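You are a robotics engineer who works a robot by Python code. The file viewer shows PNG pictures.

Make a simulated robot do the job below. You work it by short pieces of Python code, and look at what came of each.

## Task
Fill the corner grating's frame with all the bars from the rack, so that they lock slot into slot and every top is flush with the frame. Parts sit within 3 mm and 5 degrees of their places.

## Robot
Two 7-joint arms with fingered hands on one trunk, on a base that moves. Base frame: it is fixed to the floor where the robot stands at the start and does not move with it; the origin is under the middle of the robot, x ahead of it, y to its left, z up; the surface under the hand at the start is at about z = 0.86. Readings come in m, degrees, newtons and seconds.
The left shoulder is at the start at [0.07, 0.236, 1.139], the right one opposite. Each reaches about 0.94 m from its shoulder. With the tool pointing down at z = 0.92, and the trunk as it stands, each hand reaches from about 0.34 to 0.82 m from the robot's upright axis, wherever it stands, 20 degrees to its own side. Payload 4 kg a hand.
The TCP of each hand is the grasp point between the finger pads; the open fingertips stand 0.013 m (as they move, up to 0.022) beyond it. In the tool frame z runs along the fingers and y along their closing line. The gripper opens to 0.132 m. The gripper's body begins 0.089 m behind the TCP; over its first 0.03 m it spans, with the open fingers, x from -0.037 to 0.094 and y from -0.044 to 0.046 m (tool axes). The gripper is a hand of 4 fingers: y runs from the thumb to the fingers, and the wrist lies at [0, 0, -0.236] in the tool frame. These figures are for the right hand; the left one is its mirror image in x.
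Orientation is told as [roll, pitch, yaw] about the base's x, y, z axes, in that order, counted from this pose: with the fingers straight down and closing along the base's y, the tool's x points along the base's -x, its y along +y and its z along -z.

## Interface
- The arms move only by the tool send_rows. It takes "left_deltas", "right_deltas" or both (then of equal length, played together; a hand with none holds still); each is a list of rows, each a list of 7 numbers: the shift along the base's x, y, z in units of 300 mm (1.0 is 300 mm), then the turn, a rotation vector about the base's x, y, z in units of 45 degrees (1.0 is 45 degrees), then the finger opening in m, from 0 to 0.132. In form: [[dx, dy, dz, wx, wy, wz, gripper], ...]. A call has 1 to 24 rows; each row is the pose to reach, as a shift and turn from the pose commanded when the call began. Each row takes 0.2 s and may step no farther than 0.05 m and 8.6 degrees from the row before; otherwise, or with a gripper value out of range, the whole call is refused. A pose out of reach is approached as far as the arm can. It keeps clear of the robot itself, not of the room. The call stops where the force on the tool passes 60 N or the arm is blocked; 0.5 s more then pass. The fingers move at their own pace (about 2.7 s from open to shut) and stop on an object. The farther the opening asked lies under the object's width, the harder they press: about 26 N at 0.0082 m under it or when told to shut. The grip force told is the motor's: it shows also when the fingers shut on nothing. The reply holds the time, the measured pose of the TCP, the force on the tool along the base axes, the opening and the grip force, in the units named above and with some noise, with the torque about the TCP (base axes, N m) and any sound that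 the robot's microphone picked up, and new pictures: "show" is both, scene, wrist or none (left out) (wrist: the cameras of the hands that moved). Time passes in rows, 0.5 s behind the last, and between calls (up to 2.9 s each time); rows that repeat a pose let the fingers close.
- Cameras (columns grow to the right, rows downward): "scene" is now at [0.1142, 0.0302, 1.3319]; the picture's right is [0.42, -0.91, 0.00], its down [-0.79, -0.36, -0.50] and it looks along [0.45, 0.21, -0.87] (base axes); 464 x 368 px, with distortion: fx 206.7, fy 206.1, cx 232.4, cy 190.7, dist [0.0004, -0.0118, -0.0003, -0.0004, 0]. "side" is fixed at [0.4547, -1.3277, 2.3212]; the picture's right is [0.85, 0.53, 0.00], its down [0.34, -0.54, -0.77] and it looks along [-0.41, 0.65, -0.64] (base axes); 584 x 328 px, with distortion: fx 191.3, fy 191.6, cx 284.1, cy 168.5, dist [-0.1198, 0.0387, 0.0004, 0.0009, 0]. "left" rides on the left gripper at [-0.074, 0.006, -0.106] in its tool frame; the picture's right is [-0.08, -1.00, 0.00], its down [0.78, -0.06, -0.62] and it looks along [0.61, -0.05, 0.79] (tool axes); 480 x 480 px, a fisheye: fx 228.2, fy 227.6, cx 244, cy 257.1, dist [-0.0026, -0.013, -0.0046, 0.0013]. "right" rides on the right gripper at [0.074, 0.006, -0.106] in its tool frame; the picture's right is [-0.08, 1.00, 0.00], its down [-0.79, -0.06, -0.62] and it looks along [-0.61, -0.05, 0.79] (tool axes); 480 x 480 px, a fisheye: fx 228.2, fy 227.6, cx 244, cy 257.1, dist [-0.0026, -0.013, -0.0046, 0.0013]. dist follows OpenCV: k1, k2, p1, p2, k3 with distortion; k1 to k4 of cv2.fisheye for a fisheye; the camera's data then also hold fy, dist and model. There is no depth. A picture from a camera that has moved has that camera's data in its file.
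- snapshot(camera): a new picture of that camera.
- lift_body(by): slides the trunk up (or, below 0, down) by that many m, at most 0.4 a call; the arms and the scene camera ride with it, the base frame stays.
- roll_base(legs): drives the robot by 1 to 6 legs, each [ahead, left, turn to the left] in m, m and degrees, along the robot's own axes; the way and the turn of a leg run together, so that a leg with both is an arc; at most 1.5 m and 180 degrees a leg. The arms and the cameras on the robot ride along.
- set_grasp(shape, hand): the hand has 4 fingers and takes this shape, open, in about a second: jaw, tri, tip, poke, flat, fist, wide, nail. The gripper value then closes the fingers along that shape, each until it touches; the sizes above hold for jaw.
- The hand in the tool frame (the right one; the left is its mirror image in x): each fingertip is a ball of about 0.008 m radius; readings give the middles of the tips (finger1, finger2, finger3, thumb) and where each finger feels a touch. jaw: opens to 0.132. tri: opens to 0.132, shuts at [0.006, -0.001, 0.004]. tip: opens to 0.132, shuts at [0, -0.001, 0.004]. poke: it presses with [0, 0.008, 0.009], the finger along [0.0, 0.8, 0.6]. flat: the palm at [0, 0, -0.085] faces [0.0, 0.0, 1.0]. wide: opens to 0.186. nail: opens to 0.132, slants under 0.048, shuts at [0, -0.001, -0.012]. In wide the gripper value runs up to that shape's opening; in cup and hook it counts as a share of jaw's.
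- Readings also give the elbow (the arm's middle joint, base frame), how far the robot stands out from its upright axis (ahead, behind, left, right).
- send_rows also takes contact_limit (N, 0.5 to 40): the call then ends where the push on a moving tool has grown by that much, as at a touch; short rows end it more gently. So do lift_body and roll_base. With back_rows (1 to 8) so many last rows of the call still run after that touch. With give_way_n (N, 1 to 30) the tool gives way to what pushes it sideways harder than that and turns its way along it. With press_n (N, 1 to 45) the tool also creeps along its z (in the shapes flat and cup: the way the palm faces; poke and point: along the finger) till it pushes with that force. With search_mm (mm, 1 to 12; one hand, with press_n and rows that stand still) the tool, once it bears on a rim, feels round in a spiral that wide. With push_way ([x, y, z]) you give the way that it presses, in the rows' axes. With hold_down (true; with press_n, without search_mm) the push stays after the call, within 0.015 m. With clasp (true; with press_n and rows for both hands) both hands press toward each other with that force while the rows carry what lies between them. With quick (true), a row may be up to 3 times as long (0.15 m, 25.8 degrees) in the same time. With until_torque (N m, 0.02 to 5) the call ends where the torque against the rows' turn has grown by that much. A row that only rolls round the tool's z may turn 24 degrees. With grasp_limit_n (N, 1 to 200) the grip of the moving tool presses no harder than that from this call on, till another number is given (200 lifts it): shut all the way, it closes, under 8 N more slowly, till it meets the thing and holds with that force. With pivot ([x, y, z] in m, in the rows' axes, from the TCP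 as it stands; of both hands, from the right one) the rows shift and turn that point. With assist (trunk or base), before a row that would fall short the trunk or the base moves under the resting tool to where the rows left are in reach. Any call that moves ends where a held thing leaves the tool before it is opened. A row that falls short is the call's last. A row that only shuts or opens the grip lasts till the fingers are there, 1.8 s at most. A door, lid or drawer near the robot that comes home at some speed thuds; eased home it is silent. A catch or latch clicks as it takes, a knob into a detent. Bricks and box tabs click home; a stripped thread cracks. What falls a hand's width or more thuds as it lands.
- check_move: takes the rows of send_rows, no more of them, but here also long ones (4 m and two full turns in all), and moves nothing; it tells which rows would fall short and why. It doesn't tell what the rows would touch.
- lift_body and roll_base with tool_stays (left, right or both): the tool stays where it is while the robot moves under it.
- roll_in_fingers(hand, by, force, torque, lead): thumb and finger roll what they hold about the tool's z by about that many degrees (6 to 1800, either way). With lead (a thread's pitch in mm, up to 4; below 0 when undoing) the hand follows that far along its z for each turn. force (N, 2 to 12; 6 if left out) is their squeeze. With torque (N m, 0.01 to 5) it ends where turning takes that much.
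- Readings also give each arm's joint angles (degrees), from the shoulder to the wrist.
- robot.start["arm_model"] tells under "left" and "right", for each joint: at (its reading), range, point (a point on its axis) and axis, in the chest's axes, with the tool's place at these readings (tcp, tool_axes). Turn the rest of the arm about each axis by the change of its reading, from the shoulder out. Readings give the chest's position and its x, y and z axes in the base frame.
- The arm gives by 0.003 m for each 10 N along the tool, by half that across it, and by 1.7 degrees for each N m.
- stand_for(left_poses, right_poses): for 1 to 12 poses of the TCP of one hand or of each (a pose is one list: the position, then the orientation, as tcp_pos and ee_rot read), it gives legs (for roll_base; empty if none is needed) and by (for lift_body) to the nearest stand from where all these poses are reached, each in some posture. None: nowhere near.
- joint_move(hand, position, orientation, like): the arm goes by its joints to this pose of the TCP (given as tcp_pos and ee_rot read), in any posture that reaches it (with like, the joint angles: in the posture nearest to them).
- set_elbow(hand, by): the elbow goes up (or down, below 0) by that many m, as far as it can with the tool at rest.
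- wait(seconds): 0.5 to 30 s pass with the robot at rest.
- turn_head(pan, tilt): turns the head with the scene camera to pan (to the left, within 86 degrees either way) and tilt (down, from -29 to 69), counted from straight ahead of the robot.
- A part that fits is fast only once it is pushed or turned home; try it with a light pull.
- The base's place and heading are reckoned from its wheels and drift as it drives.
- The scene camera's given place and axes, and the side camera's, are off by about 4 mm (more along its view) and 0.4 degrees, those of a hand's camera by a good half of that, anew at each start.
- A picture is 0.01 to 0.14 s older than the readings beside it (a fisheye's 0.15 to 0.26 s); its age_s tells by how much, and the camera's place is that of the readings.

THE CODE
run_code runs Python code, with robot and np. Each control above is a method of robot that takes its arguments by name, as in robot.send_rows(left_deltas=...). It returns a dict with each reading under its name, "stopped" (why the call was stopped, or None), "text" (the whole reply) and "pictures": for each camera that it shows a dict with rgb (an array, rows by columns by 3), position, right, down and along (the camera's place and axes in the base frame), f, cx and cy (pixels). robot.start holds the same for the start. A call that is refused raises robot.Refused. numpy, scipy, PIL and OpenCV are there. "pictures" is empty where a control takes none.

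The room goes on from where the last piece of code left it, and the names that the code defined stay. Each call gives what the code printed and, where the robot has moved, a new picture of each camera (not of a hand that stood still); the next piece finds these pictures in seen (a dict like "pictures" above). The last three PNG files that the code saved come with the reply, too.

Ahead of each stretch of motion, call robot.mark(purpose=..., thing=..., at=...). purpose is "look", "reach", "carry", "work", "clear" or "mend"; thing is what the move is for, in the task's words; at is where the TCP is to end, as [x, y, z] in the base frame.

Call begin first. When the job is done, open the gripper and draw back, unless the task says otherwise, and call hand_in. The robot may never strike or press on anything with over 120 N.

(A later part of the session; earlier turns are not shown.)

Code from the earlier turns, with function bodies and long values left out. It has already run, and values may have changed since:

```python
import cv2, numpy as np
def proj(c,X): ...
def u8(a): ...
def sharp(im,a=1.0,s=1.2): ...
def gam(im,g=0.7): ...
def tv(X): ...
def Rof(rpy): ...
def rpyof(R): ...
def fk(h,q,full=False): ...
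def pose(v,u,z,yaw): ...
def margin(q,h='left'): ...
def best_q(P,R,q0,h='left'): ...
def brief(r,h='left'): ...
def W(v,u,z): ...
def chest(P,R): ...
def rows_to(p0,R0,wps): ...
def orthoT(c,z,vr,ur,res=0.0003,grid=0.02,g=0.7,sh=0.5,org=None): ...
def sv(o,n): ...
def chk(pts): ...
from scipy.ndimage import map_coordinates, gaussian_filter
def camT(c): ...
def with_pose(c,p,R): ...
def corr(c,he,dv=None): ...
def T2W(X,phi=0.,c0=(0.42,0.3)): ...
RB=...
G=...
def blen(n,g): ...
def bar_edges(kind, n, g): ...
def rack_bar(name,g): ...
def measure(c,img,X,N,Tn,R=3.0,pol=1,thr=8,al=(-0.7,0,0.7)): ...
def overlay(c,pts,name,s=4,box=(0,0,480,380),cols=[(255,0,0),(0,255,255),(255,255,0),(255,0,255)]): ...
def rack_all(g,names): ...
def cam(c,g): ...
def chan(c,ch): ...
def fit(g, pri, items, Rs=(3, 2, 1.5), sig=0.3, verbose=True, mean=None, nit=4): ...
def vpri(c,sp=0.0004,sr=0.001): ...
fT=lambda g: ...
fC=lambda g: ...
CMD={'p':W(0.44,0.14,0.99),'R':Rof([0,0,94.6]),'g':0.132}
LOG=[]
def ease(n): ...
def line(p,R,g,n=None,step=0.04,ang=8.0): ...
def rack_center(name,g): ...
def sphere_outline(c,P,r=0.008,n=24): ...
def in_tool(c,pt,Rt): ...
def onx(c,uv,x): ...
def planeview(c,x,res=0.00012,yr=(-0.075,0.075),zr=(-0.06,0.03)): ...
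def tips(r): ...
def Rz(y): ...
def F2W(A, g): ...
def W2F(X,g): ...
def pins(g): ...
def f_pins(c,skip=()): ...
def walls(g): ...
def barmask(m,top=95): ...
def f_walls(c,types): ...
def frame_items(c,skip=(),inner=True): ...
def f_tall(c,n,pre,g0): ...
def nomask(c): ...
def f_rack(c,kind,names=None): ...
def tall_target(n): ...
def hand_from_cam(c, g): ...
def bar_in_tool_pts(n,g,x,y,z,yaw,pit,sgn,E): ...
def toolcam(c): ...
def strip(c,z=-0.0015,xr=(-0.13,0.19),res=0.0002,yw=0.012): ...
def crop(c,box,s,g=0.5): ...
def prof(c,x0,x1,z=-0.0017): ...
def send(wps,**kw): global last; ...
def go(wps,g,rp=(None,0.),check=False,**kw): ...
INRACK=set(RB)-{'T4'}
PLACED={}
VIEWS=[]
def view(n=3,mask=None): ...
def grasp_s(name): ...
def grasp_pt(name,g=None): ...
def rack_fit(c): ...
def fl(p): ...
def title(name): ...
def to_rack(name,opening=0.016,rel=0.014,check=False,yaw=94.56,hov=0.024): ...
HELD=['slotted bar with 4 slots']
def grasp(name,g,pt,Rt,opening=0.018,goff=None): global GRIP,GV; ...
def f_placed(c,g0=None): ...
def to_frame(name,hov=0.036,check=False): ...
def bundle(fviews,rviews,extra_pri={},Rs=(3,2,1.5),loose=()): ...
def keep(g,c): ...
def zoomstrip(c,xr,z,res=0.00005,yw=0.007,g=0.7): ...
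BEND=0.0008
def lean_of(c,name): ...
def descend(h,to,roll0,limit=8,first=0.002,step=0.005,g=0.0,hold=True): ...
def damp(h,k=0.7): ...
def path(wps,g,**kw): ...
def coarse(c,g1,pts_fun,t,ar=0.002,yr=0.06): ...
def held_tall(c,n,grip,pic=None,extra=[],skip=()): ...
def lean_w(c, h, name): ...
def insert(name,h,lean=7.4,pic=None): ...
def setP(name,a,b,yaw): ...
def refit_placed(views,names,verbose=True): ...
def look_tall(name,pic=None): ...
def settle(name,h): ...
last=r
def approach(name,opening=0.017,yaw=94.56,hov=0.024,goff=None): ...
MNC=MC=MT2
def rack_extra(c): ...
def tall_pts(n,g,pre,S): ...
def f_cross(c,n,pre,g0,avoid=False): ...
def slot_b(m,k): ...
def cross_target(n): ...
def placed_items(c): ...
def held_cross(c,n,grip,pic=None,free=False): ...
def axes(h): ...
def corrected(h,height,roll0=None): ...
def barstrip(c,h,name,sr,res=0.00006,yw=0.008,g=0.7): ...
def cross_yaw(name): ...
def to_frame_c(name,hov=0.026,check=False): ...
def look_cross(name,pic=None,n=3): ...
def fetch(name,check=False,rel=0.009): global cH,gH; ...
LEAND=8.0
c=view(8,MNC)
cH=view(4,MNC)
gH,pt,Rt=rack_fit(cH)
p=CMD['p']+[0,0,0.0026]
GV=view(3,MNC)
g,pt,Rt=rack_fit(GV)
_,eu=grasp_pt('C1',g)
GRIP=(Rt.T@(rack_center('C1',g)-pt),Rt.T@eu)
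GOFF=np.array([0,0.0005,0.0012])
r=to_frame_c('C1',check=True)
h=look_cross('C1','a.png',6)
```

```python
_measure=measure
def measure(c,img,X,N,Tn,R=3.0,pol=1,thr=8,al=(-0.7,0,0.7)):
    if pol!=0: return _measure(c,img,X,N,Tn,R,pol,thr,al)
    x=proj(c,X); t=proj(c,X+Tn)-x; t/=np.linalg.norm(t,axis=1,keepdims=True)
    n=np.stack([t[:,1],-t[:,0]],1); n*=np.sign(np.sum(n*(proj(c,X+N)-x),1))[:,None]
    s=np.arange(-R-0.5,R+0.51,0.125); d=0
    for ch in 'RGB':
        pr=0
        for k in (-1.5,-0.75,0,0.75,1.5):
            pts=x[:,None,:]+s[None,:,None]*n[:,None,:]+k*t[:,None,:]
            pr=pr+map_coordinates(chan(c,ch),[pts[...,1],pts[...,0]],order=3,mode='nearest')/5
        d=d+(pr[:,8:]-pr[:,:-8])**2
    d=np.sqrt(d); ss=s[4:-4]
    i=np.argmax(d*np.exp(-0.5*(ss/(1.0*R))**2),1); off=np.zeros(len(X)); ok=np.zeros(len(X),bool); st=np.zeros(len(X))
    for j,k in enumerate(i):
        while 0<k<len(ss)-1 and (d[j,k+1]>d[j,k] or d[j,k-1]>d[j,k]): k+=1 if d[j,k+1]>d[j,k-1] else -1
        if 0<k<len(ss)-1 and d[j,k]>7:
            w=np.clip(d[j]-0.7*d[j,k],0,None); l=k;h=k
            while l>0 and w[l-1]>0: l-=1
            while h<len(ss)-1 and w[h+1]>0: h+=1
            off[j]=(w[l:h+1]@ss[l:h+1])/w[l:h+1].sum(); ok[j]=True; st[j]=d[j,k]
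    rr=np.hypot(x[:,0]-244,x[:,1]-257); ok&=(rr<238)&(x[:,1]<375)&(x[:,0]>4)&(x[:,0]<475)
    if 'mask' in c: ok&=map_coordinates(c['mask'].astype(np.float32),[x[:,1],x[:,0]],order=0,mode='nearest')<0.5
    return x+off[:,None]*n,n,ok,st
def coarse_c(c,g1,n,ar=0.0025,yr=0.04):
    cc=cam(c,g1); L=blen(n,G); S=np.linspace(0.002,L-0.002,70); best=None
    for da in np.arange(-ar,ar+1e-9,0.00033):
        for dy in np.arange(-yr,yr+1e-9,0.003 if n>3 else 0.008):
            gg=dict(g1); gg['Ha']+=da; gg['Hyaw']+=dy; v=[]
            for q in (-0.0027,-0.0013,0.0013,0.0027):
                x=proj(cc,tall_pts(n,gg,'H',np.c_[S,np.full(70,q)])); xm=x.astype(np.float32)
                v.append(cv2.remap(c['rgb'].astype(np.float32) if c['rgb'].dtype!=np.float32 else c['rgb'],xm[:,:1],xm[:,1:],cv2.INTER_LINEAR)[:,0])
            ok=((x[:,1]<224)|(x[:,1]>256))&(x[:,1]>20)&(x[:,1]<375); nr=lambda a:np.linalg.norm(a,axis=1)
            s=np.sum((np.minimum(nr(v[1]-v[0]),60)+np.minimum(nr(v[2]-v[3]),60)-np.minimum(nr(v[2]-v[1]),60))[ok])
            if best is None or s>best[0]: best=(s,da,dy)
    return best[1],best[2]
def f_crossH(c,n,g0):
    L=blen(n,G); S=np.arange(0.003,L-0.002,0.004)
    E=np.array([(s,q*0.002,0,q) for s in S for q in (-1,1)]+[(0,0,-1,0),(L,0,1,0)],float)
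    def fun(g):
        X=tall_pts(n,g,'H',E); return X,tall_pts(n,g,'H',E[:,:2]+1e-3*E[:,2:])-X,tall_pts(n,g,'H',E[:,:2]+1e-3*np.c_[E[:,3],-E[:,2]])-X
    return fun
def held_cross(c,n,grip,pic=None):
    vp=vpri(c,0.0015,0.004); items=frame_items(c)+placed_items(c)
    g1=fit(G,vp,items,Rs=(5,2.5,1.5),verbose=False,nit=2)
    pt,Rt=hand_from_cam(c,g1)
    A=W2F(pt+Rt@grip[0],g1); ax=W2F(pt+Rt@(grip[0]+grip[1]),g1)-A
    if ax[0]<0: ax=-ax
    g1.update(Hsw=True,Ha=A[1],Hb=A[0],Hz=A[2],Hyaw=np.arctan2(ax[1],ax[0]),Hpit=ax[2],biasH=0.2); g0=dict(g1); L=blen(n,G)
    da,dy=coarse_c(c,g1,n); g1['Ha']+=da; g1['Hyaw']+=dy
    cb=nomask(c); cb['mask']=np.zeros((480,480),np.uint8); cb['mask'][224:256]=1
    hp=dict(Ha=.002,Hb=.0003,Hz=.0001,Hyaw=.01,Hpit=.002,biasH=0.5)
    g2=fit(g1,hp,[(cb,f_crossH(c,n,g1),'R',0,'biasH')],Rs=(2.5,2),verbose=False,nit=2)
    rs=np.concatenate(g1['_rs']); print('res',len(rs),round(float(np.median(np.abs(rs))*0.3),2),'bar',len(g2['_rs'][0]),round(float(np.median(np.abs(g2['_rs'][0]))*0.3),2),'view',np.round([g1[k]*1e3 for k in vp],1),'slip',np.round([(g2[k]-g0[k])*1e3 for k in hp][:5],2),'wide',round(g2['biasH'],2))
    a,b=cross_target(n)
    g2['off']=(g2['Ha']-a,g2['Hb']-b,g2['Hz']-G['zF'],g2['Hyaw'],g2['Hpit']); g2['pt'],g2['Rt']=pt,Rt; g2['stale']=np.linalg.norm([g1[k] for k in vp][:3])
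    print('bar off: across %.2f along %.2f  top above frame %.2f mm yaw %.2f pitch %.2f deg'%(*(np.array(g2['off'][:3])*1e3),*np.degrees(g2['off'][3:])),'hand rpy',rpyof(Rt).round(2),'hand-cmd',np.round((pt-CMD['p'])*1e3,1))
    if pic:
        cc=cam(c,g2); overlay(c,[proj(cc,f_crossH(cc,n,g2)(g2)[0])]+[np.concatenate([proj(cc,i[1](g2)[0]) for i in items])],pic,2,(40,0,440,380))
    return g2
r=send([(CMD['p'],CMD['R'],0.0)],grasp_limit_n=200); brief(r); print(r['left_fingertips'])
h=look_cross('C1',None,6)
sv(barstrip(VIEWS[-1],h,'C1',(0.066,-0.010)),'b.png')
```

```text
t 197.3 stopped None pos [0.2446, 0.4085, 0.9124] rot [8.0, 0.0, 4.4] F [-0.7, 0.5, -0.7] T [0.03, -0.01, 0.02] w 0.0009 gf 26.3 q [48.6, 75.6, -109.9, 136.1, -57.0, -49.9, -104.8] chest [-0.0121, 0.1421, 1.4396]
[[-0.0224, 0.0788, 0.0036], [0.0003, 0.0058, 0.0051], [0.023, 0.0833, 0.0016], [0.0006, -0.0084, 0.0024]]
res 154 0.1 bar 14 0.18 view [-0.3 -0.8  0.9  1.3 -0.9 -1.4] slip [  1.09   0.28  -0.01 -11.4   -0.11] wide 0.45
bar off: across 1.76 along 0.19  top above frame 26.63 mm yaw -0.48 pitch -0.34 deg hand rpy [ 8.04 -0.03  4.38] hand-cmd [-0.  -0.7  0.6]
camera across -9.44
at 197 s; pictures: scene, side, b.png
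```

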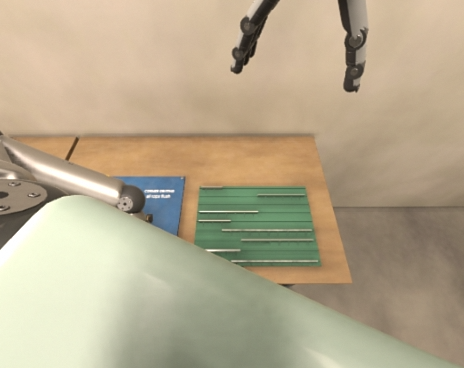

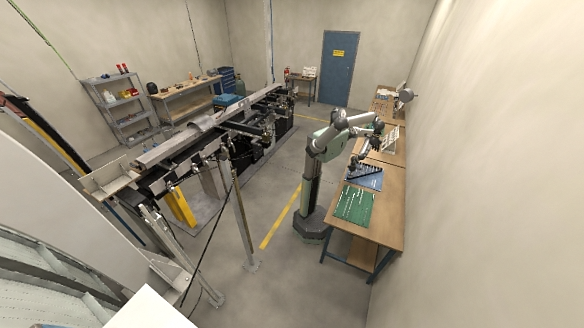

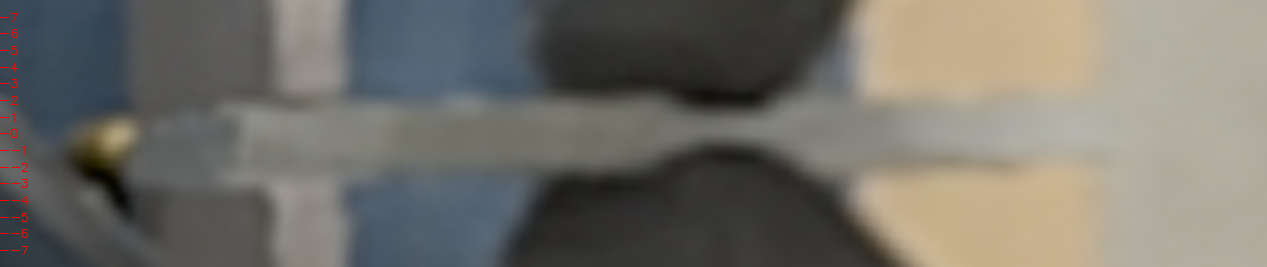

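```python
def f_crossH(c,n,g0,sides,ends=True):
    L=blen(n,G); S=np.arange(0.003,L-0.002,0.003)
    E=np.array([(s,q*0.002,0,q) for s in S for q in sides]+([(0,0,-1,0),(L,0,1,0)] if ends else []),float)
    def fun(g):
        X=tall_pts(n,g,'H',E); return X,tall_pts(n,g,'H',E[:,:2]+1e-3*E[:,2:])-X,tall_pts(n,g,'H',E[:,:2]+1e-3*np.c_[E[:,3],-E[:,2]])-X
    return fun
def held_cross(c,n,grip,pic=None):
    vp=vpri(c,0.0015,0.004); items=frame_items(c)+placed_items(c)
    g1=fit(G,vp,items,Rs=(5,2.5,1.5),verbose=False,nit=2)
    pt,Rt=hand_from_cam(c,g1)
    A=W2F(pt+Rt@grip[0],g1); ax=W2F(pt+Rt@(grip[0]+grip[1]),g1)-A
    if ax[0]<0: ax=-ax
    g1.update(Hsw=True,Ha=A[1],Hb=A[0],Hz=A[2],Hyaw=np.arctan2(ax[1],ax[0]),Hpit=ax[2],biasH=0.15); g0=dict(g1); L=blen(n,G)
    da,dy=coarse_c(c,g1,n); g1['Ha']+=da; g1['Hyaw']+=dy; sq=np.sign(Rt[:,1]@axes(g1)[0])
    cb=nomask(c); cb['mask']=np.zeros((480,480),np.uint8); cb['mask'][224:256]=1
    hp=dict(Ha=.002,Hb=.0003,Hz=.0001,Hyaw=.01,Hpit=.002)
    g2=fit(g1,hp,[(cb,f_crossH(c,n,g1,(sq,)),'R',0,'biasH')],Rs=(2.5,2),verbose=False,nit=2)
    cc=cam(c,g2); X,N,Tn=f_crossH(c,n,g2,(-sq,),False)(g2); y,nn,ok,st=measure(cc,None,X+0.5*N,N,Tn,2.5,0); ok&=cb['mask'][np.clip(y[:,1].astype(int),0,479),0]==0
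    wd=np.sum((y-proj(cc,X))*nn,1)/np.sum((proj(cc,X+N)-proj(cc,X))*nn,1); ok&=(y[:,1]<300)
    qc=sq*((cc['position']-tall_pts(n,g2,'H',np.array([[L/2,0]]))[0])@axes(g2)[0])
    rs=np.concatenate(g1['_rs']); print('res',len(rs),round(float(np.median(np.abs(rs))*0.3),2),'bar',len(g2['_rs'][0]),round(float(np.median(np.abs(g2['_rs'][0]))*0.3),2),'view',np.round([g1[k]*1e3 for k in vp],1),'slip',np.round([(g2[k]-g0[k])*1e3 for k in hp],2),'side',np.round(np.percentile(wd[ok],[20,50,80]),2) if ok.any() else None,'upright',round((-qc*1e3-2)*0.16,2))
    a,b=cross_target(n)
    g2['off']=(g2['Ha']-a,g2['Hb']-b,g2['Hz']-G['zF'],g2['Hyaw'],g2['Hpit']); g2['pt'],g2['Rt']=pt,Rt; g2['stale']=np.linalg.norm([g1[k] for k in vp][:3])
    print('bar off: across %.2f along %.2f  top above frame %.2f mm yaw %.2f pitch %.2f deg'%(*(np.array(g2['off'][:3])*1e3),*np.degrees(g2['off'][3:])),'hand rpy',rpyof(Rt).round(2),'hand-cmd',np.round((pt-CMD['p'])*1e3,1))
    if pic:
        overlay(c,[proj(cc,f_crossH(cc,n,g2,(1,-1))(g2)[0])]+[np.concatenate([proj(cc,i[1](g2)[0]) for i in items])],pic,2,(40,0,440,380))
    return g2
def look_cross(name,pic=None,n=4):
    c=view(n,barmask(MC,0 if RB[name][2]>4 else 90)); h=held_cross(c,RB[name][2],GRIP,pic=pic)
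    if h['stale']>0.0028:
        robot.wait(seconds=0.5); c=view(n,c['mask']); h=held_cross(c,RB[name][2],GRIP,pic=pic)
    return h
h=held_cross(VIEWS[-1],1,GRIP)
ln=np.sin(np.radians(8.3))
r=descend(h,0.0135,ln,limit=6,first=0.0015,step=0.005); brief(r); print(r['left_fingertips'],r['left_touch'])
h=look_cross('C1','a.png')
sv(barstrip(VIEWS[-1],h,'C1',(0.066,-0.010)),'b.png')
```

```text
res 154 0.1 bar 9 0.31 view [-0.3 -0.8  0.9  1.3 -0.9 -1.4] slip [ 1.02  0.39 -0.02 -6.28 -0.2 ] side None upright 1.2
bar off: across 1.69 along 0.31  top above frame 26.62 mm yaw -0.18 pitch -0.34 deg hand rpy [ 8.04 -0.03  4.38] hand-cmd [-0.  -0.7  0.6]
t 198.6 stopped None pos [0.2429, 0.4119, 0.9007] rot [8.5, -0.4, 4.6] F [0.0, 0.4, -0.5] T [0.01, -0.03, 0.03] w 0.0009 gf 26.2 q [46.9, 74.3, -110.5, 133.9, -54.1, -51.1, -106.8] chest [-0.0121, 0.1422, 1.4396]
[[-0.0224, 0.0788, 0.0036], [0.0003, 0.0058, 0.0051], [0.023, 0.0833, 0.0016], [0.0006, -0.0084, 0.0024]] [None, [-0.0005, 0.0014, 0.0038], None, [-0.0001, -0.002, 0.0025]]
res 135 0.1 bar 11 0.23 view [ 1.5 -0.1  2.   4.2 -1.8 -1.7] slip [ 0.57  0.14  0.01  0.83 -0.66] side None upright 1.43
bar off: across -0.58 along 0.36  top above frame 13.17 mm yaw 0.22 pitch 0.13 deg hand rpy [ 8.58 -0.53  4.39] hand-cmd [ 0.6 -0.5  0.3]
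camera across -10.93
at 199 s; pictures: scene, left, side, a.png, b.png
```

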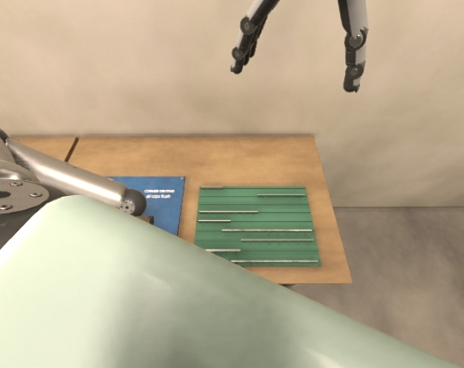

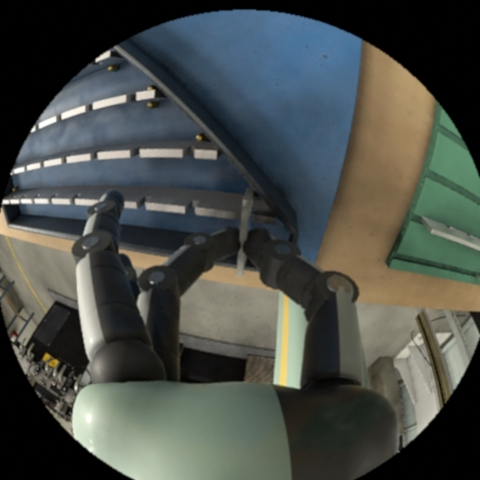

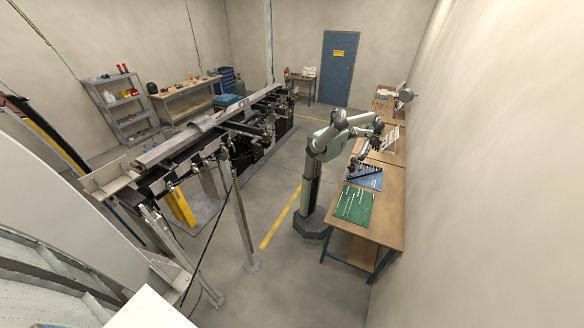

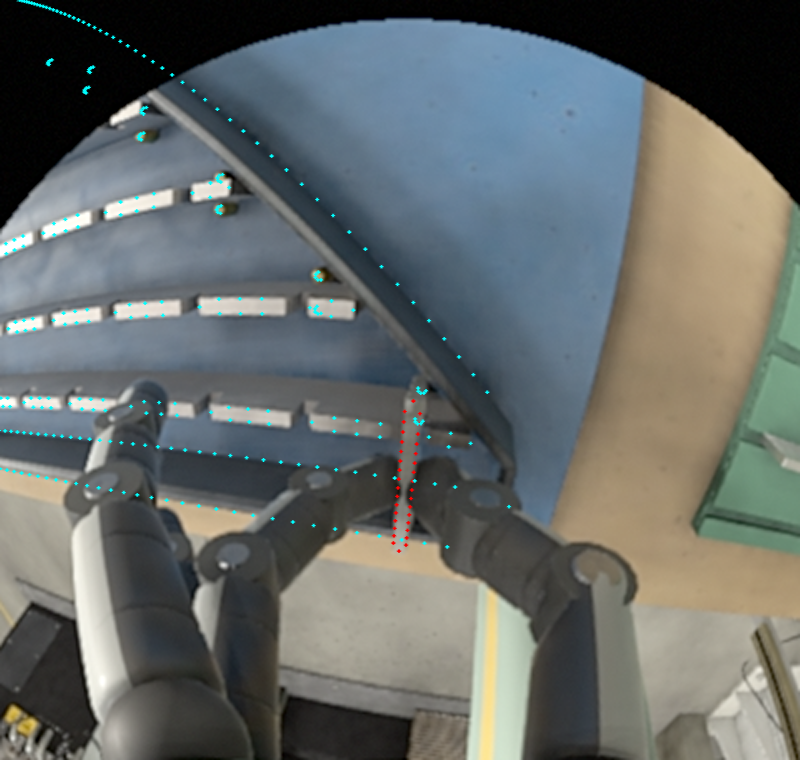

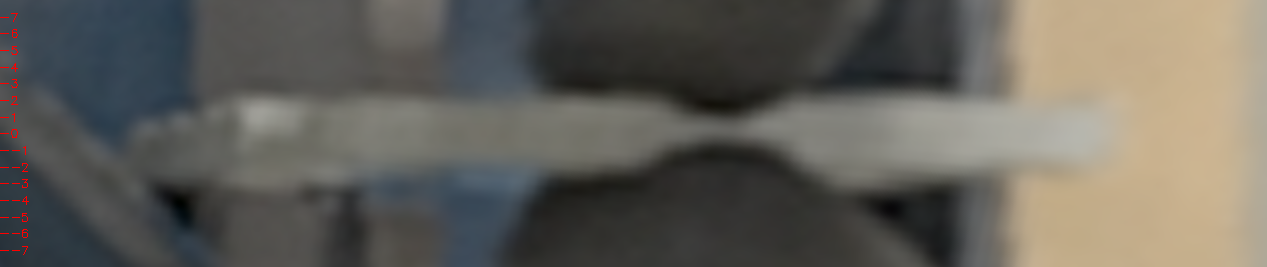

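```python
def seat(h,lean0=8.3,lean1=10.3,to=-0.0015,limit=12,k=0.7):
    hd=damp(h,k); z0=h['off'][2]; rows=[]
    hs=np.linspace(z0-0.0005,to,max(2,int(np.ceil((z0-to)/0.004))+1))
    for z in hs:
        f=np.clip((0.007-z)/0.006,0,1); p,R=corrected(hd,z,np.sin(np.radians(lean0+f*(lean1-lean0)))); rows.append((p,R,0.0))
    r=send(rows,contact_limit=limit); brief(r); print(r['left_fingertips'],r['left_touch'],[l for l in r['text'].split('\n') if 'sound' in l or 'hear' in l]); return r
r=seat(h)
h=look_cross('C1','a.png')
```

```text
t 199.9 stopped None pos [0.2428, 0.4102, 0.8859] rot [10.0, -0.1, 4.5] F [-0.6, 0.2, 3.5] T [0.01, -0.04, -0.02] w 0.0009 gf 25.9 q [49.8, 70.6, -114.3, 131.6, -55.6, -51.1, -103.1] chest [-0.0119, 0.1423, 1.4392]
[[-0.0224, 0.0788, 0.0036], [0.0002, 0.006, 0.0056], [0.023, 0.0833, 0.0016], [0.0006, -0.0084, 0.0024]] [None, [0.0003, 0.0017, 0.0036], None, [0.0004, -0.0022, 0.0025]] []
res 128 0.11 bar 11 0.16 view [ 0.3  0.   3.2 -2.2 -2.8 -0.9] slip [ 0.36  0.04  0.02  2.46 -0.61] side None upright 1.82
bar off: across 0.37 along -0.48  top above frame 1.24 mm yaw 0.34 pitch -0.13 deg hand rpy [ 9.78 -0.26  4.36] hand-cmd [ 0.1 -1.3  3. ]
res 121 0.12 bar 11 0.15 view [ 0.5 -0.5  0.2  3.4 -2.4 -1.2] slip [  0.15  -0.41   0.01 -13.95   0.47] side None upright 1.96
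bar off: across 0.09 along -0.88  top above frame -1.74 mm yaw -0.58 pitch -0.03 deg hand rpy [10.09 -0.3   4.33] hand-cmd [ 0.2 -1.2  0. ]
at 200 s; pictures: scene, left, side, a.png
```

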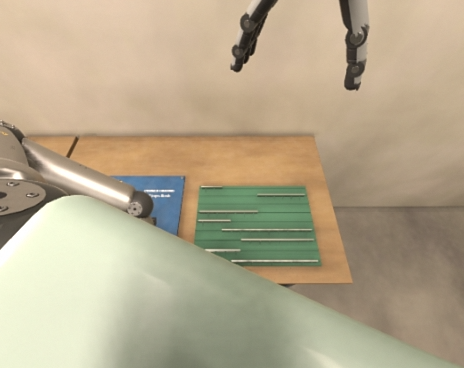

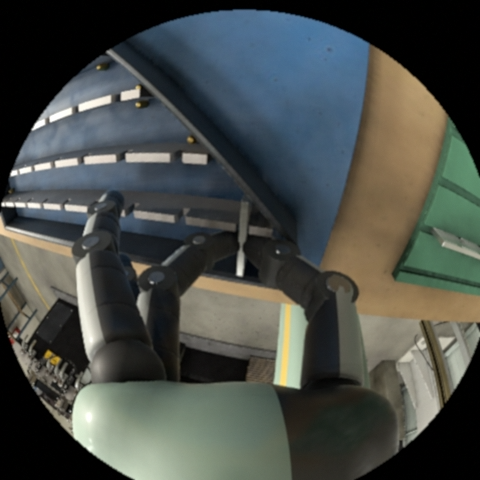

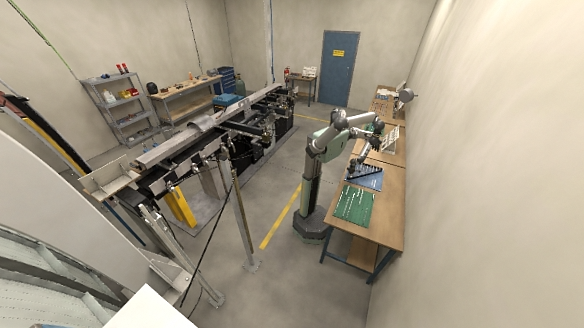

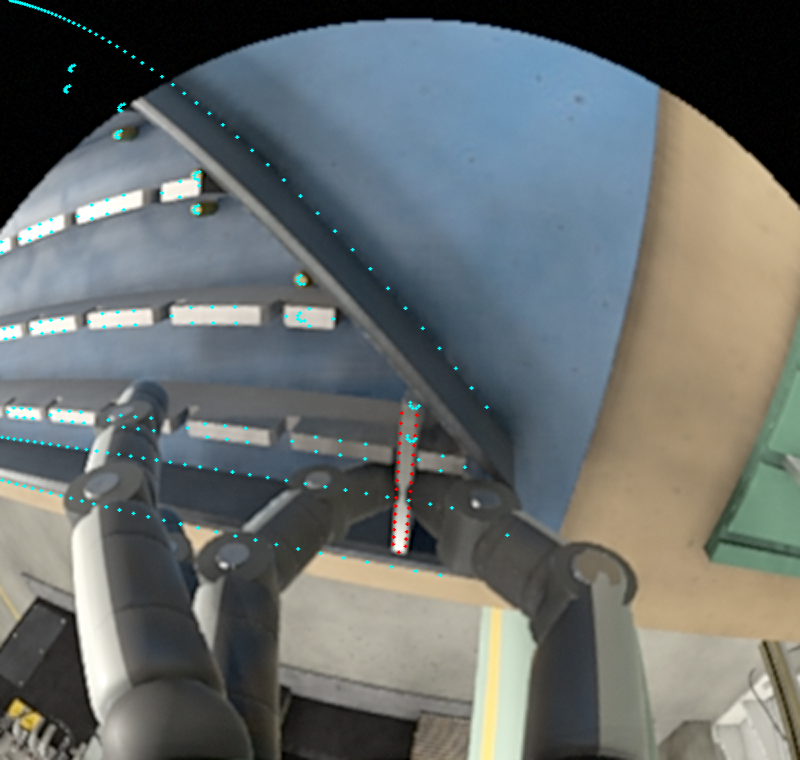

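```python
def settle(name,h):
    setP(name,h['Ha'],h['Hb'],h['Hyaw']); PLACED[name]={}
    if name[0]=='C': G['P'+name+'sw']=True
print(last['left_wrist_force'],last.get('left_mean force'))
cB=VIEWS[-1]
settle('C1',h)
robot.mark(purpose='clear',thing=HELD[0],at=fl(np.r_[CMD['p'][:2],0.935]))
r=send([(CMD['p'],CMD['R'],0.008)]); brief(r); print(r['left_fingertips'],r.get('left_touch'))
c=view(8,barmask(MC,90))
sv(np.concatenate([crop(cB,(190,175,300,295),7,0.5),crop(c,(190,175,300,295),7,0.5)],1),'a.png')
```

```text
[-0.6, 0.2, 3.5] None
t 201.7 stopped None pos [0.2444, 0.4113, 0.8859] rot [9.9, -0.1, 4.5] F [0.2, 3.3, 4.1] T [-0.11, -0.01, 0.04] w 0.0103 gf 0.1 q [49.7, 70.8, -114.3, 131.6, -55.2, -51.0, -103.6] chest [-0.0118, 0.1434, 1.4375]
[[-0.0223, 0.0825, 0.0021], [-0.0003, 0.0108, 0.0049], [0.0225, 0.0836, 0.0026], [0.0004, -0.01, 0.0007]] [None, None, None, [0.0001, -0.0279, -0.007]]
at 202 s; pictures: scene, left, side, a.png
```

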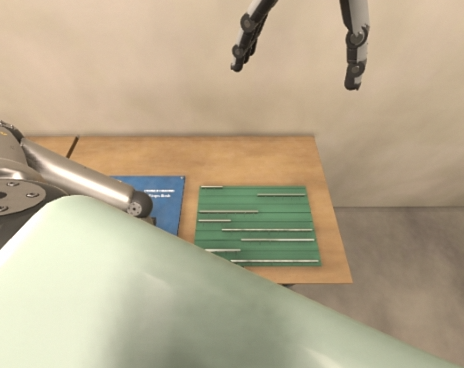

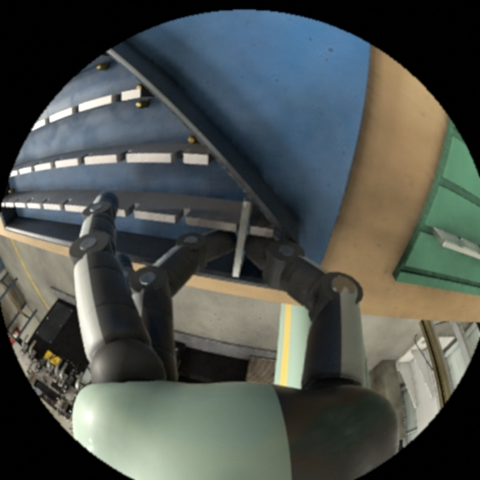

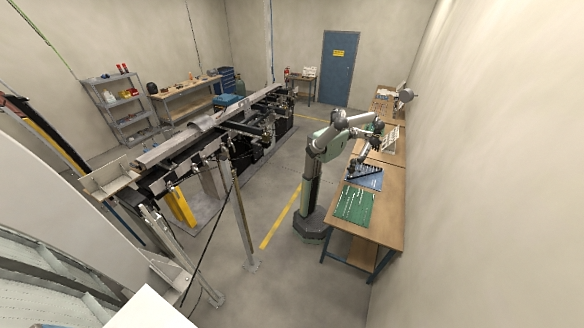

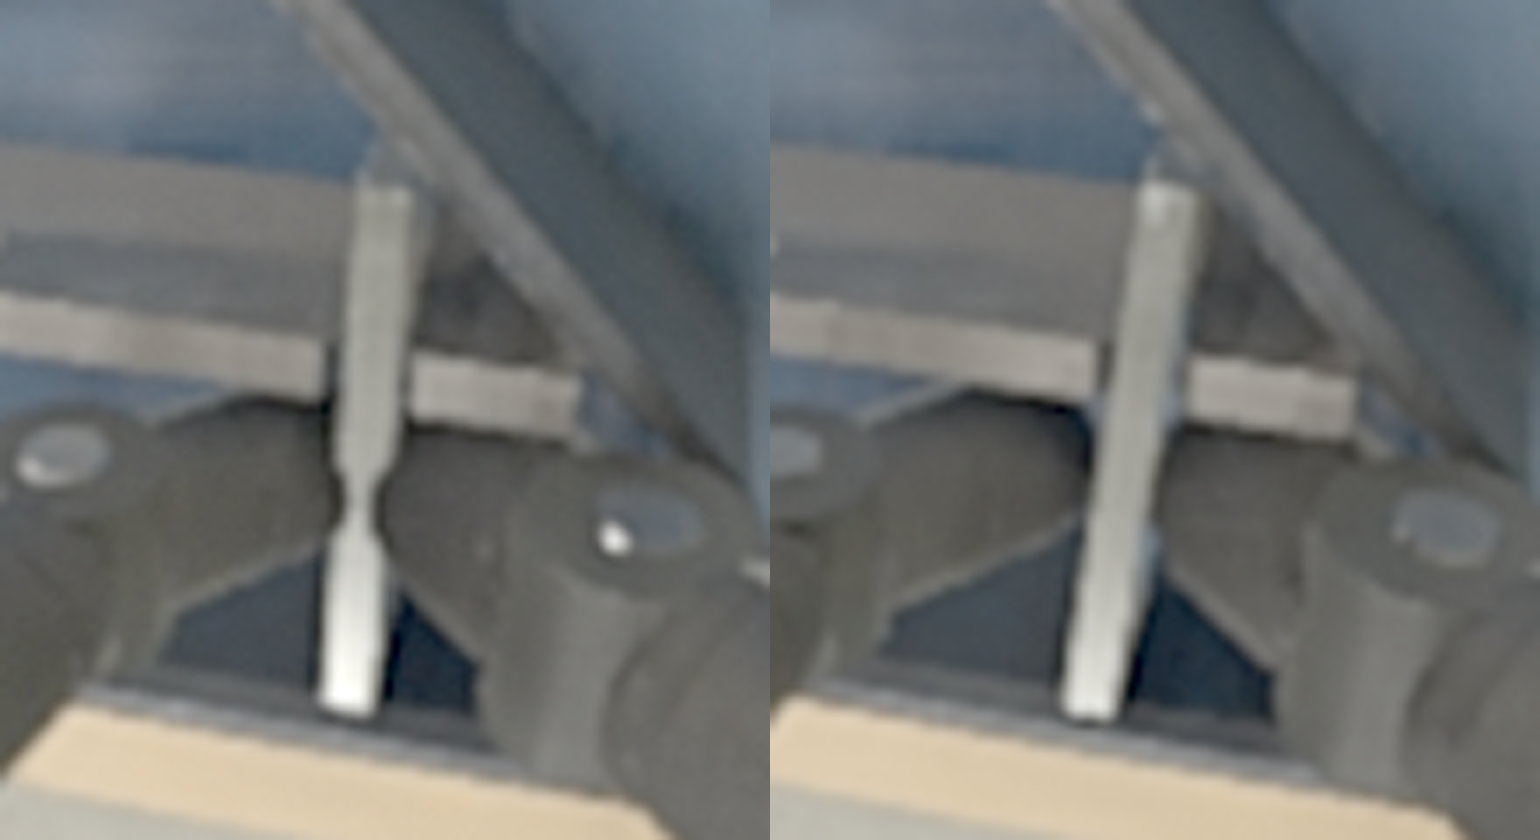

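```python
robot.mark(purpose='mend',thing='cross bar with 1 slot (turned in its slot on release)',at=fl(CMD['p']+[0,0,0.003]))
p=CMD['p'].copy(); R=CMD['R']; e=rpyof(R)
R2=Rof([e[0]-3.0,e[1],e[2]]); p2=p+[0,0,0.0032]
r=send([(p,R,0.0),(p+[0,0,0.0016],Rof([e[0]-1.5,e[1],e[2]]),0.0),(p2,R2,0.0),(p2,R2,0.0)]); brief(r); print(r['left_fingertips'],r.get('left_touch'))
PLACED.pop('C1'); h=look_cross('C1',None,6)
sv(np.concatenate([crop(cB,(190,175,300,295),7,0.5),crop(VIEWS[-1],(190,175,300,295),7,0.5)],1),'a.png')
```

```text
t 203.6 stopped None pos [0.245, 0.4105, 0.8878] rot [7.0, 0.1, 4.6] F [-1.2, 0.7, 0.3] T [0.06, 0.03, 0.0] w 0.0049 gf 26.2 q [49.0, 75.4, -114.5, 132.4, -47.0, -49.5, -112.9] chest [-0.0117, 0.143, 1.4375]
[[-0.023, 0.0809, 0.0029], [0.0003, 0.0052, 0.004], [0.023, 0.0807, 0.0032], [-0.0004, -0.0082, 0.0005]] [None, [0.0006, 0.0018, 0.003], [0.0261, 0.0802, 0.0093], [0.0004, -0.0013, 0.0015]]
res 110 0.09 bar 10 0.08 view [-0.3 -1.1  1.2  0.  -1.2 -0.7] slip [ -0.08  -0.27   0.01 -36.25   0.12] side None upright 1.01
bar off: across -0.23 along -0.24  top above frame 0.62 mm yaw -2.00 pitch -0.30 deg hand rpy [ 6.88 -0.05  4.49] hand-cmd [ 0.7 -1.1 -0.7]
at 204 s; pictures: scene, left, side, a.png
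```

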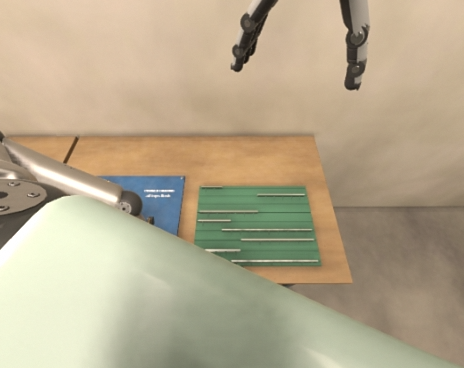

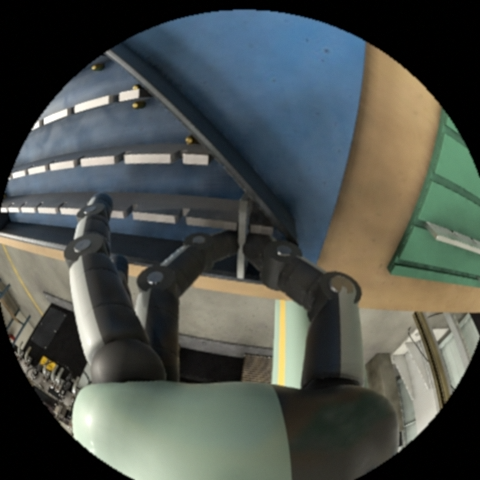

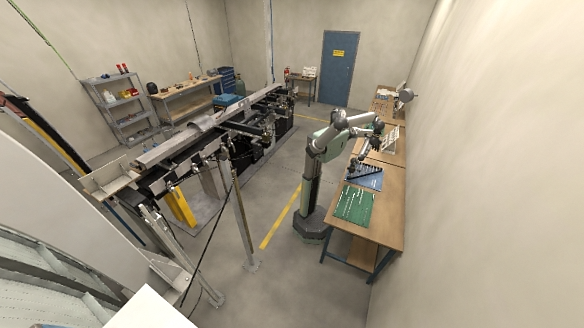

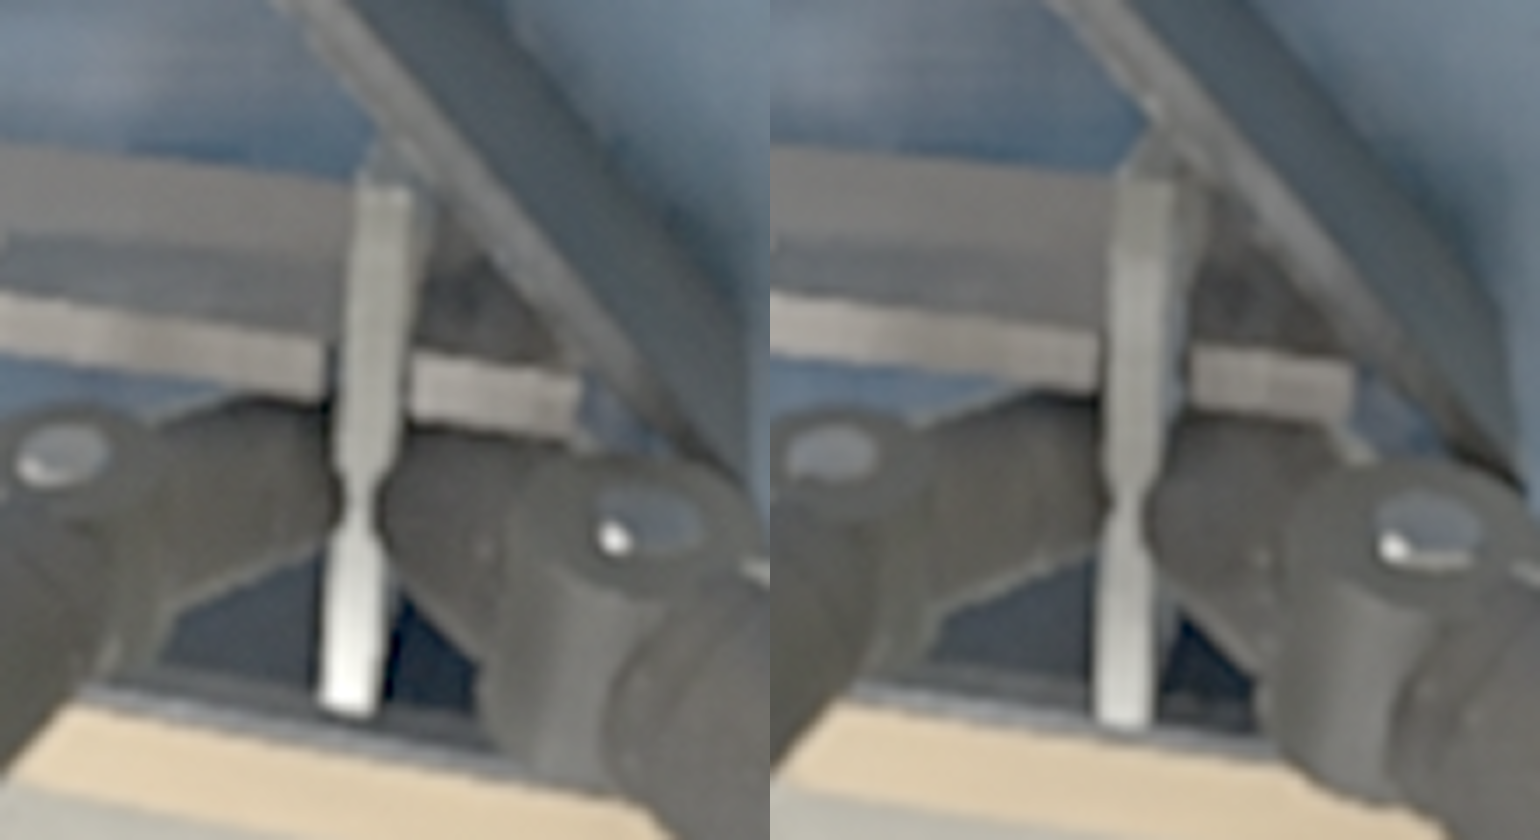

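```python
settle('C1',h); cB=VIEWS[-1]
robot.mark(purpose='clear',thing=HELD[0],at=fl(np.r_[CMD['p'][:2],0.935]))
r=send([(CMD['p'],CMD['R'],0.008)]); brief(r); print(r['left_fingertips'],r.get('left_touch'))
c=view(8,barmask(MC,90)); PL=c['placed']; c['placed']=PL-{'C1'}
gq=fit(G,vpri(c,0.0015,0.004),frame_items(c)+placed_items(c),Rs=(5,2.5,1.5),verbose=False,nit=2)
def orthoF(c,g,z,ar,br,res=0.0002,gm=0.5,lines=True):
    As=np.arange(ar[1],ar[0],-res); Bs=np.arange(br[0],br[1],res); Bb,Aa=np.meshgrid(Bs,As)
    uv=proj(cam(c,g),F2W(np.stack([Aa,Bb,np.full_like(Aa,z)],-1),g)).astype(np.float32)
    o=u8(cv2.remap(gam(sharp(c['rgb'],0.7),gm).astype(np.float32),uv[...,0],uv[...,1],cv2.INTER_CUBIC)).copy()
    if lines:
        for k in range(9):
            b=BEND+G['a']+k*G['p']; L=blen(9-k,G); a0=G['r0']-G['a']
            for q in (-0.002,0.002):
                for a in np.arange(a0,a0+L+1e-6,L/np.round(L/0.005)): cv2.circle(o,(int(round((b+q-br[0])/res)),int(round((ar[1]-a)/res))),1,(255,0,0),-1)
    return o
sv(np.concatenate([orthoF(c,gq,G['zF'],(-0.01,0.07),(0.29,0.36),0.0001),crop(c,(190,175,290,275),8,0.5)[:800]],1),'a.png')
```

```text
t 204.3 stopped None pos [0.2453, 0.4102, 0.8879] rot [7.0, 0.1, 4.6] F [0.0, 1.0, 0.0] T [0.05, 0.02, 0.02] w 0.0069 gf 0.0 q [49.0, 75.4, -114.5, 132.4, -47.0, -49.5, -112.9] chest [-0.0116, 0.1429, 1.4375]
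[[-0.0237, 0.0798, 0.0029], [0.0003, 0.0094, 0.0049], [0.0228, 0.0819, 0.0033], [-0.0009, -0.0102, 0.0011]] [None, [0.0001, 0.0019, 0.0041], None, [-0.0021, -0.0039, 0.0023]]
at 204 s; pictures: scene, side, a.png
```

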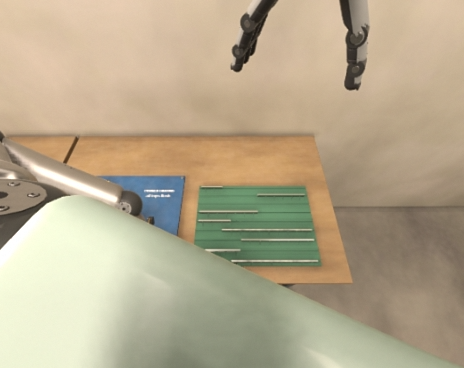

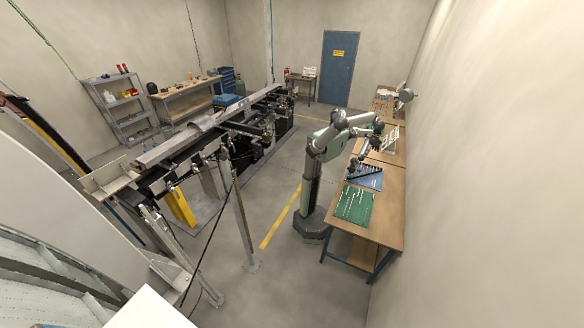

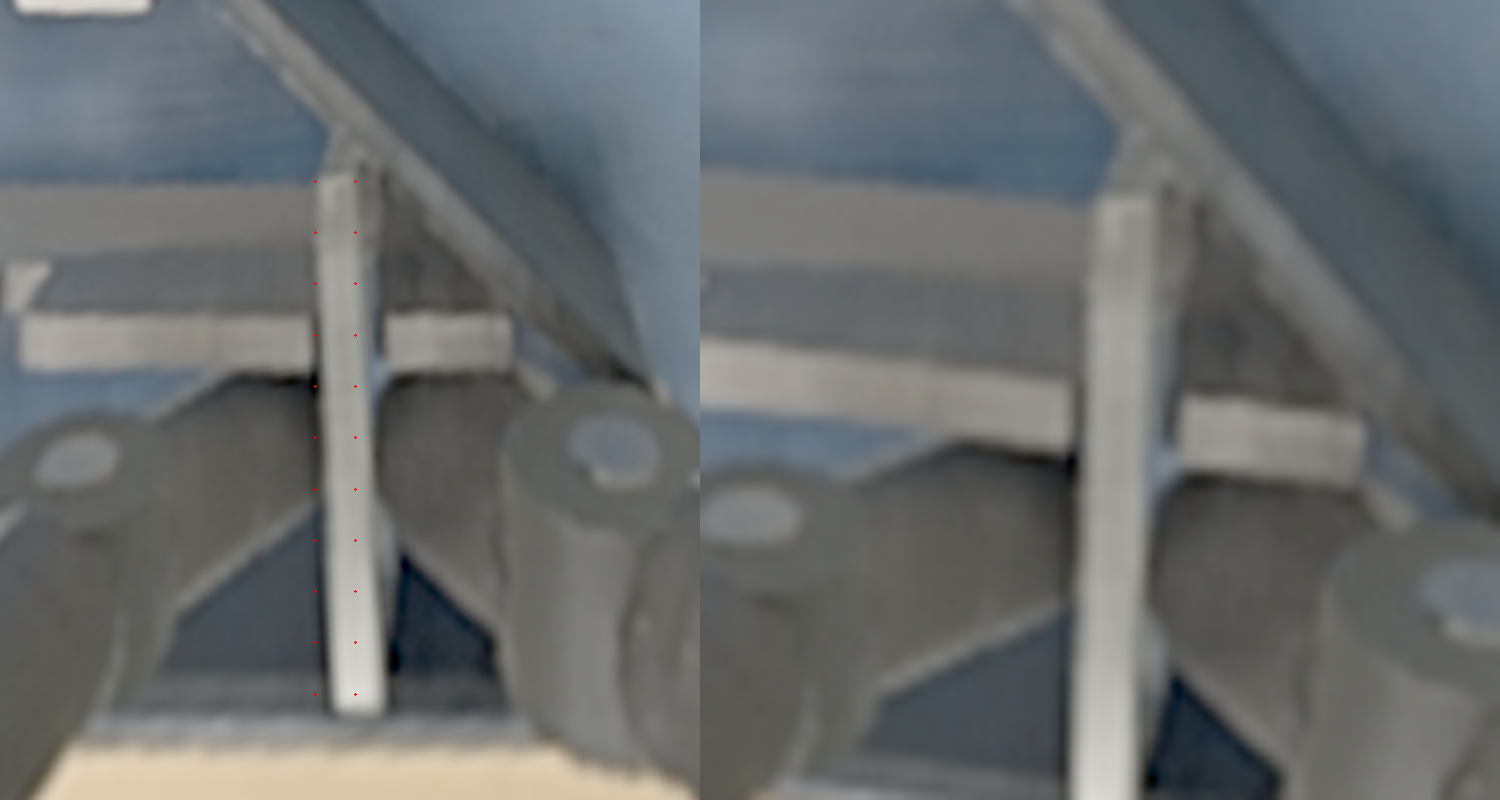

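```python
def release(rel=0.012,box=None):
    global cR,gR
    robot.mark(purpose='clear',thing=HELD[0],at=fl(np.r_[CMD['p'][:2],0.935]))
    r=send([(CMD['p'],CMD['R'],rel)]); print('released',r['left_grip_width'],r['left_wrist_force'],r.get('left_touch'))
    cR=view(4,barmask(MC,0)); cR['placed']=cR['placed']-{LASTN[0]}
    gR=fit(G,vpri(cR,0.0015,0.004),frame_items(cR)+placed_items(cR),Rs=(5,2.5,1.5),verbose=False,nit=2)
def to_rack(name,opening=0.016,rel=0.014,check=False,yaw=94.56,hov=0.024):
    P,eu=grasp_pt(name); R=Rof([LEAND,0,yaw]); tgt=P-R@GOFF
    p=CMD['p'].copy(); up=p.copy(); up[2]=0.93
    robot.mark(purpose='reach',thing=title(name),at=fl(tgt))
    y0=CMD['yaw']; a,b=tv(p),tv(tgt); wps=[(up,y0,0.022)]
    f=(a[1]-0.30)/(a[1]-b[1]); vm=a[0]+f*(b[0]-a[0])
    if vm<0.34: wps.append((W(0.35,0.30,0.935),y0+f*(yaw-y0),0.10))
    wps+=[(np.array([tgt[0],tgt[1],0.925]),yaw,0.015),(tgt+np.array([0,0,hov]),yaw)]
    r=go(wps,lambda f:np.where(f>0.15,opening,rel),check=check,acc=0.010); brief(r); return r
LASTN=['C1']
release(0.0115)
sv(orthoF(cR,gR,G['zF'],(-0.01,0.07),(0.29,0.36),0.00012),'a.png')
```

```text
released 0.0102 [-0.3, 0.6, 0.8] [None, None, None, [-0.005, -0.0081, 0.0008]]
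at 205 s; pictures: scene, left, side, a.png
```

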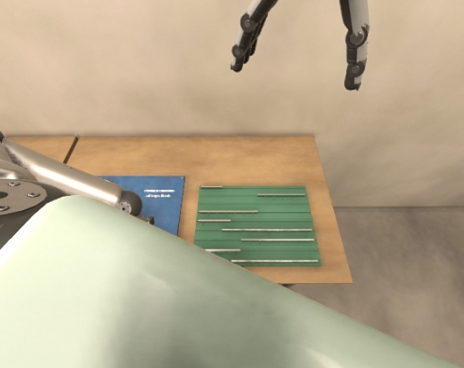

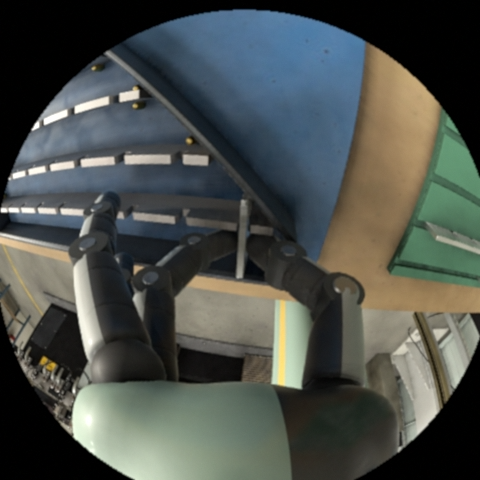

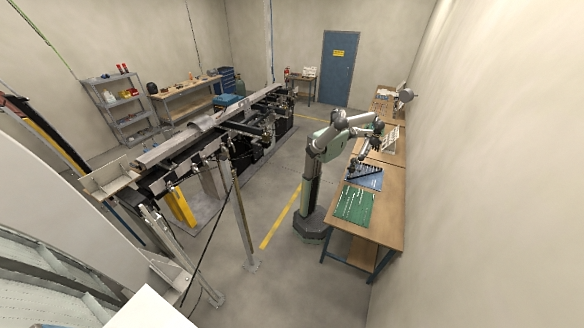

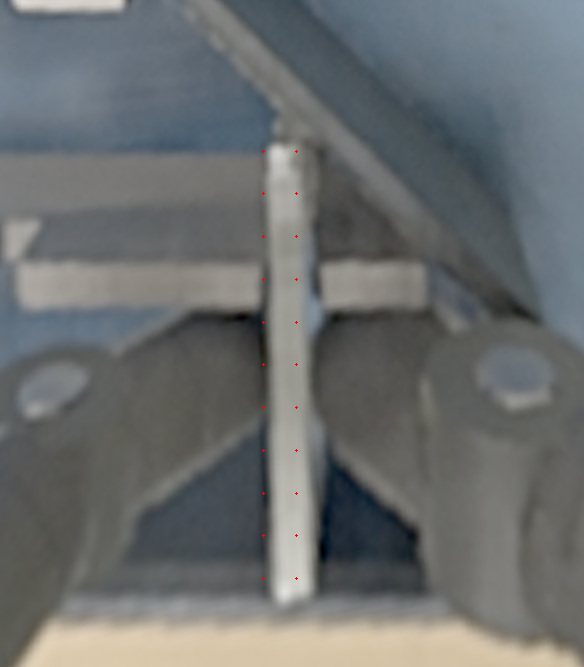

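```python
def fetch(name,check=False,rel=0.0115):
    global cH,gH
    to_rack(name,opening=0.015,check=check,rel=rel)
    cH=view(2,MNC); gH,pt,Rt=rack_fit(cH)
    if np.linalg.norm([gH[cH['id']+'_%d'%j] for j in range(3)])>0.0025:
        robot.wait(seconds=0.5); cH=view(2,MNC); gH,pt,Rt=rack_fit(cH)
    e=pt-CMD['p']; assert np.linalg.norm(e)<0.006 and np.median(np.abs(np.concatenate(gH['_rs'])))*0.3<0.4
    r=grasp(name,gH,pt,Rt,opening=0.015); LASTN[0]=name; print(r['left_fingertips'],r.get('left_mean force'))
    assert sum(t is not None for t in r.get('left_touch',[]))>=2 and r['stopped'] is None and abs(GRIP[0][1])<0.003 and GRIP[0][2]<0.003
fetch('C2')
r=to_frame_c('C2'); h=look_cross('C2','a.png',6); print(r['left_touch'])
sv(np.concatenate([orthoF(VIEWS[-1],h,G['zF'],(-0.01,0.11),(0.25,0.36),0.00015)],1),'b.png')
sv(barstrip(VIEWS[-1],h,'C2',(0.10,-0.010),res=0.00008),'c.png')
```

```text
t 208.8 stopped None pos [0.5481, 0.2585, 0.8971] rot [8.2, 0.1, 94.7] F [-0.5, 0.5, -0.3] T [0.01, 0.01, -0.02] w 0.0149 gf 0.0 q [65.4, 45.0, -92.8, 79.8, -70.9, -6.7, -32.3] chest [-0.0113, 0.1428, 1.4389]
rack res [(77, 0.21), (24, 0.22), (35, 0.22)] view [ 2.3 -0.8 -0.8  4.3  4.1 -0. ] rpy [ 8.25 -0.18 94.63] hand-cmd [ 0.8 -1.7 -1.1]
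rack res [(77, 0.18), (27, 0.3), (34, 0.15)] view [ 1.9 -0.8 -1.5  3.3  2.8 -0. ] rpy [ 8.17 -0.12 94.6 ] hand-cmd [ 0.4 -1.9 -1.8]
t 211.7 stopped None pos [0.5492, 0.2605, 0.8771] rot [8.0, 0.0, 94.6] F [2.4, 0.6, 0.0] T [0.02, -0.06, 0.0] w 0.0034 gf 26.0 q [63.5, 43.8, -93.5, 76.6, -68.4, -6.9, -34.5] chest [-0.0112, 0.1415, 1.4391]
touch [None, [0.0002, -0.0013, 0.0039], None, [-0.0004, -0.0077, 0.0054]]
rack res [(52, 0.17), (28, 0.16), (37, 0.15)] view [-1.5  0.2  0.4  1.1  1.4  1.1] rpy [ 8.   -0.02 94.61] hand-cmd [ 1.  -0.3 -0.9]
grip [6.6  1.13 2.23] grasp pt [1.57 1.13 2.23] [-1.     -0.0012  0.0001]
[[-0.023, 0.0982, -0.0081], [-0.0006, 0.0039, 0.0031], [0.0232, 0.0986, -0.0076], [-0.0001, -0.0121, 0.0041]] [0.88, -0.09, 0.31]
t 215.9 stopped None pos [0.2667, 0.4485, 0.9136] rot [8.1, 0.3, 4.6] F [-0.6, 0.6, 0.1] T [-0.02, -0.03, 0.01] w 0.0024 gf 26.6 q [48.7, 84.2, -108.4, 133.3, -50.4, -44.0, -118.2] chest [-0.0117, 0.1426, 1.4423]
[[-0.0227, 0.0782, 0.004], [-0.0003, 0.0038, 0.0027], [0.0233, 0.0824, 0.0021], [0.0, -0.0104, 0.0036]]
res 194 0.1 bar 23 0.35 view [ 2.  -1.7  0.6 -0.9  1.7 -0.5] slip [  2.7   -0.68   0.04 -20.68   0.14] side None upright 0.93
bar off: across 4.08 along -0.43  top above frame 25.93 mm yaw -1.05 pitch -0.18 deg hand rpy [8.05 0.17 4.5 ] hand-cmd [ 0.4 -1.4 -0.1]
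[None, [-0.0003, 0.0, 0.0028], None, [-0.0009, -0.0037, 0.0025]]
camera across -7.83
at 216 s; pictures: scene, left, side, a.png, b.png, c.png
```

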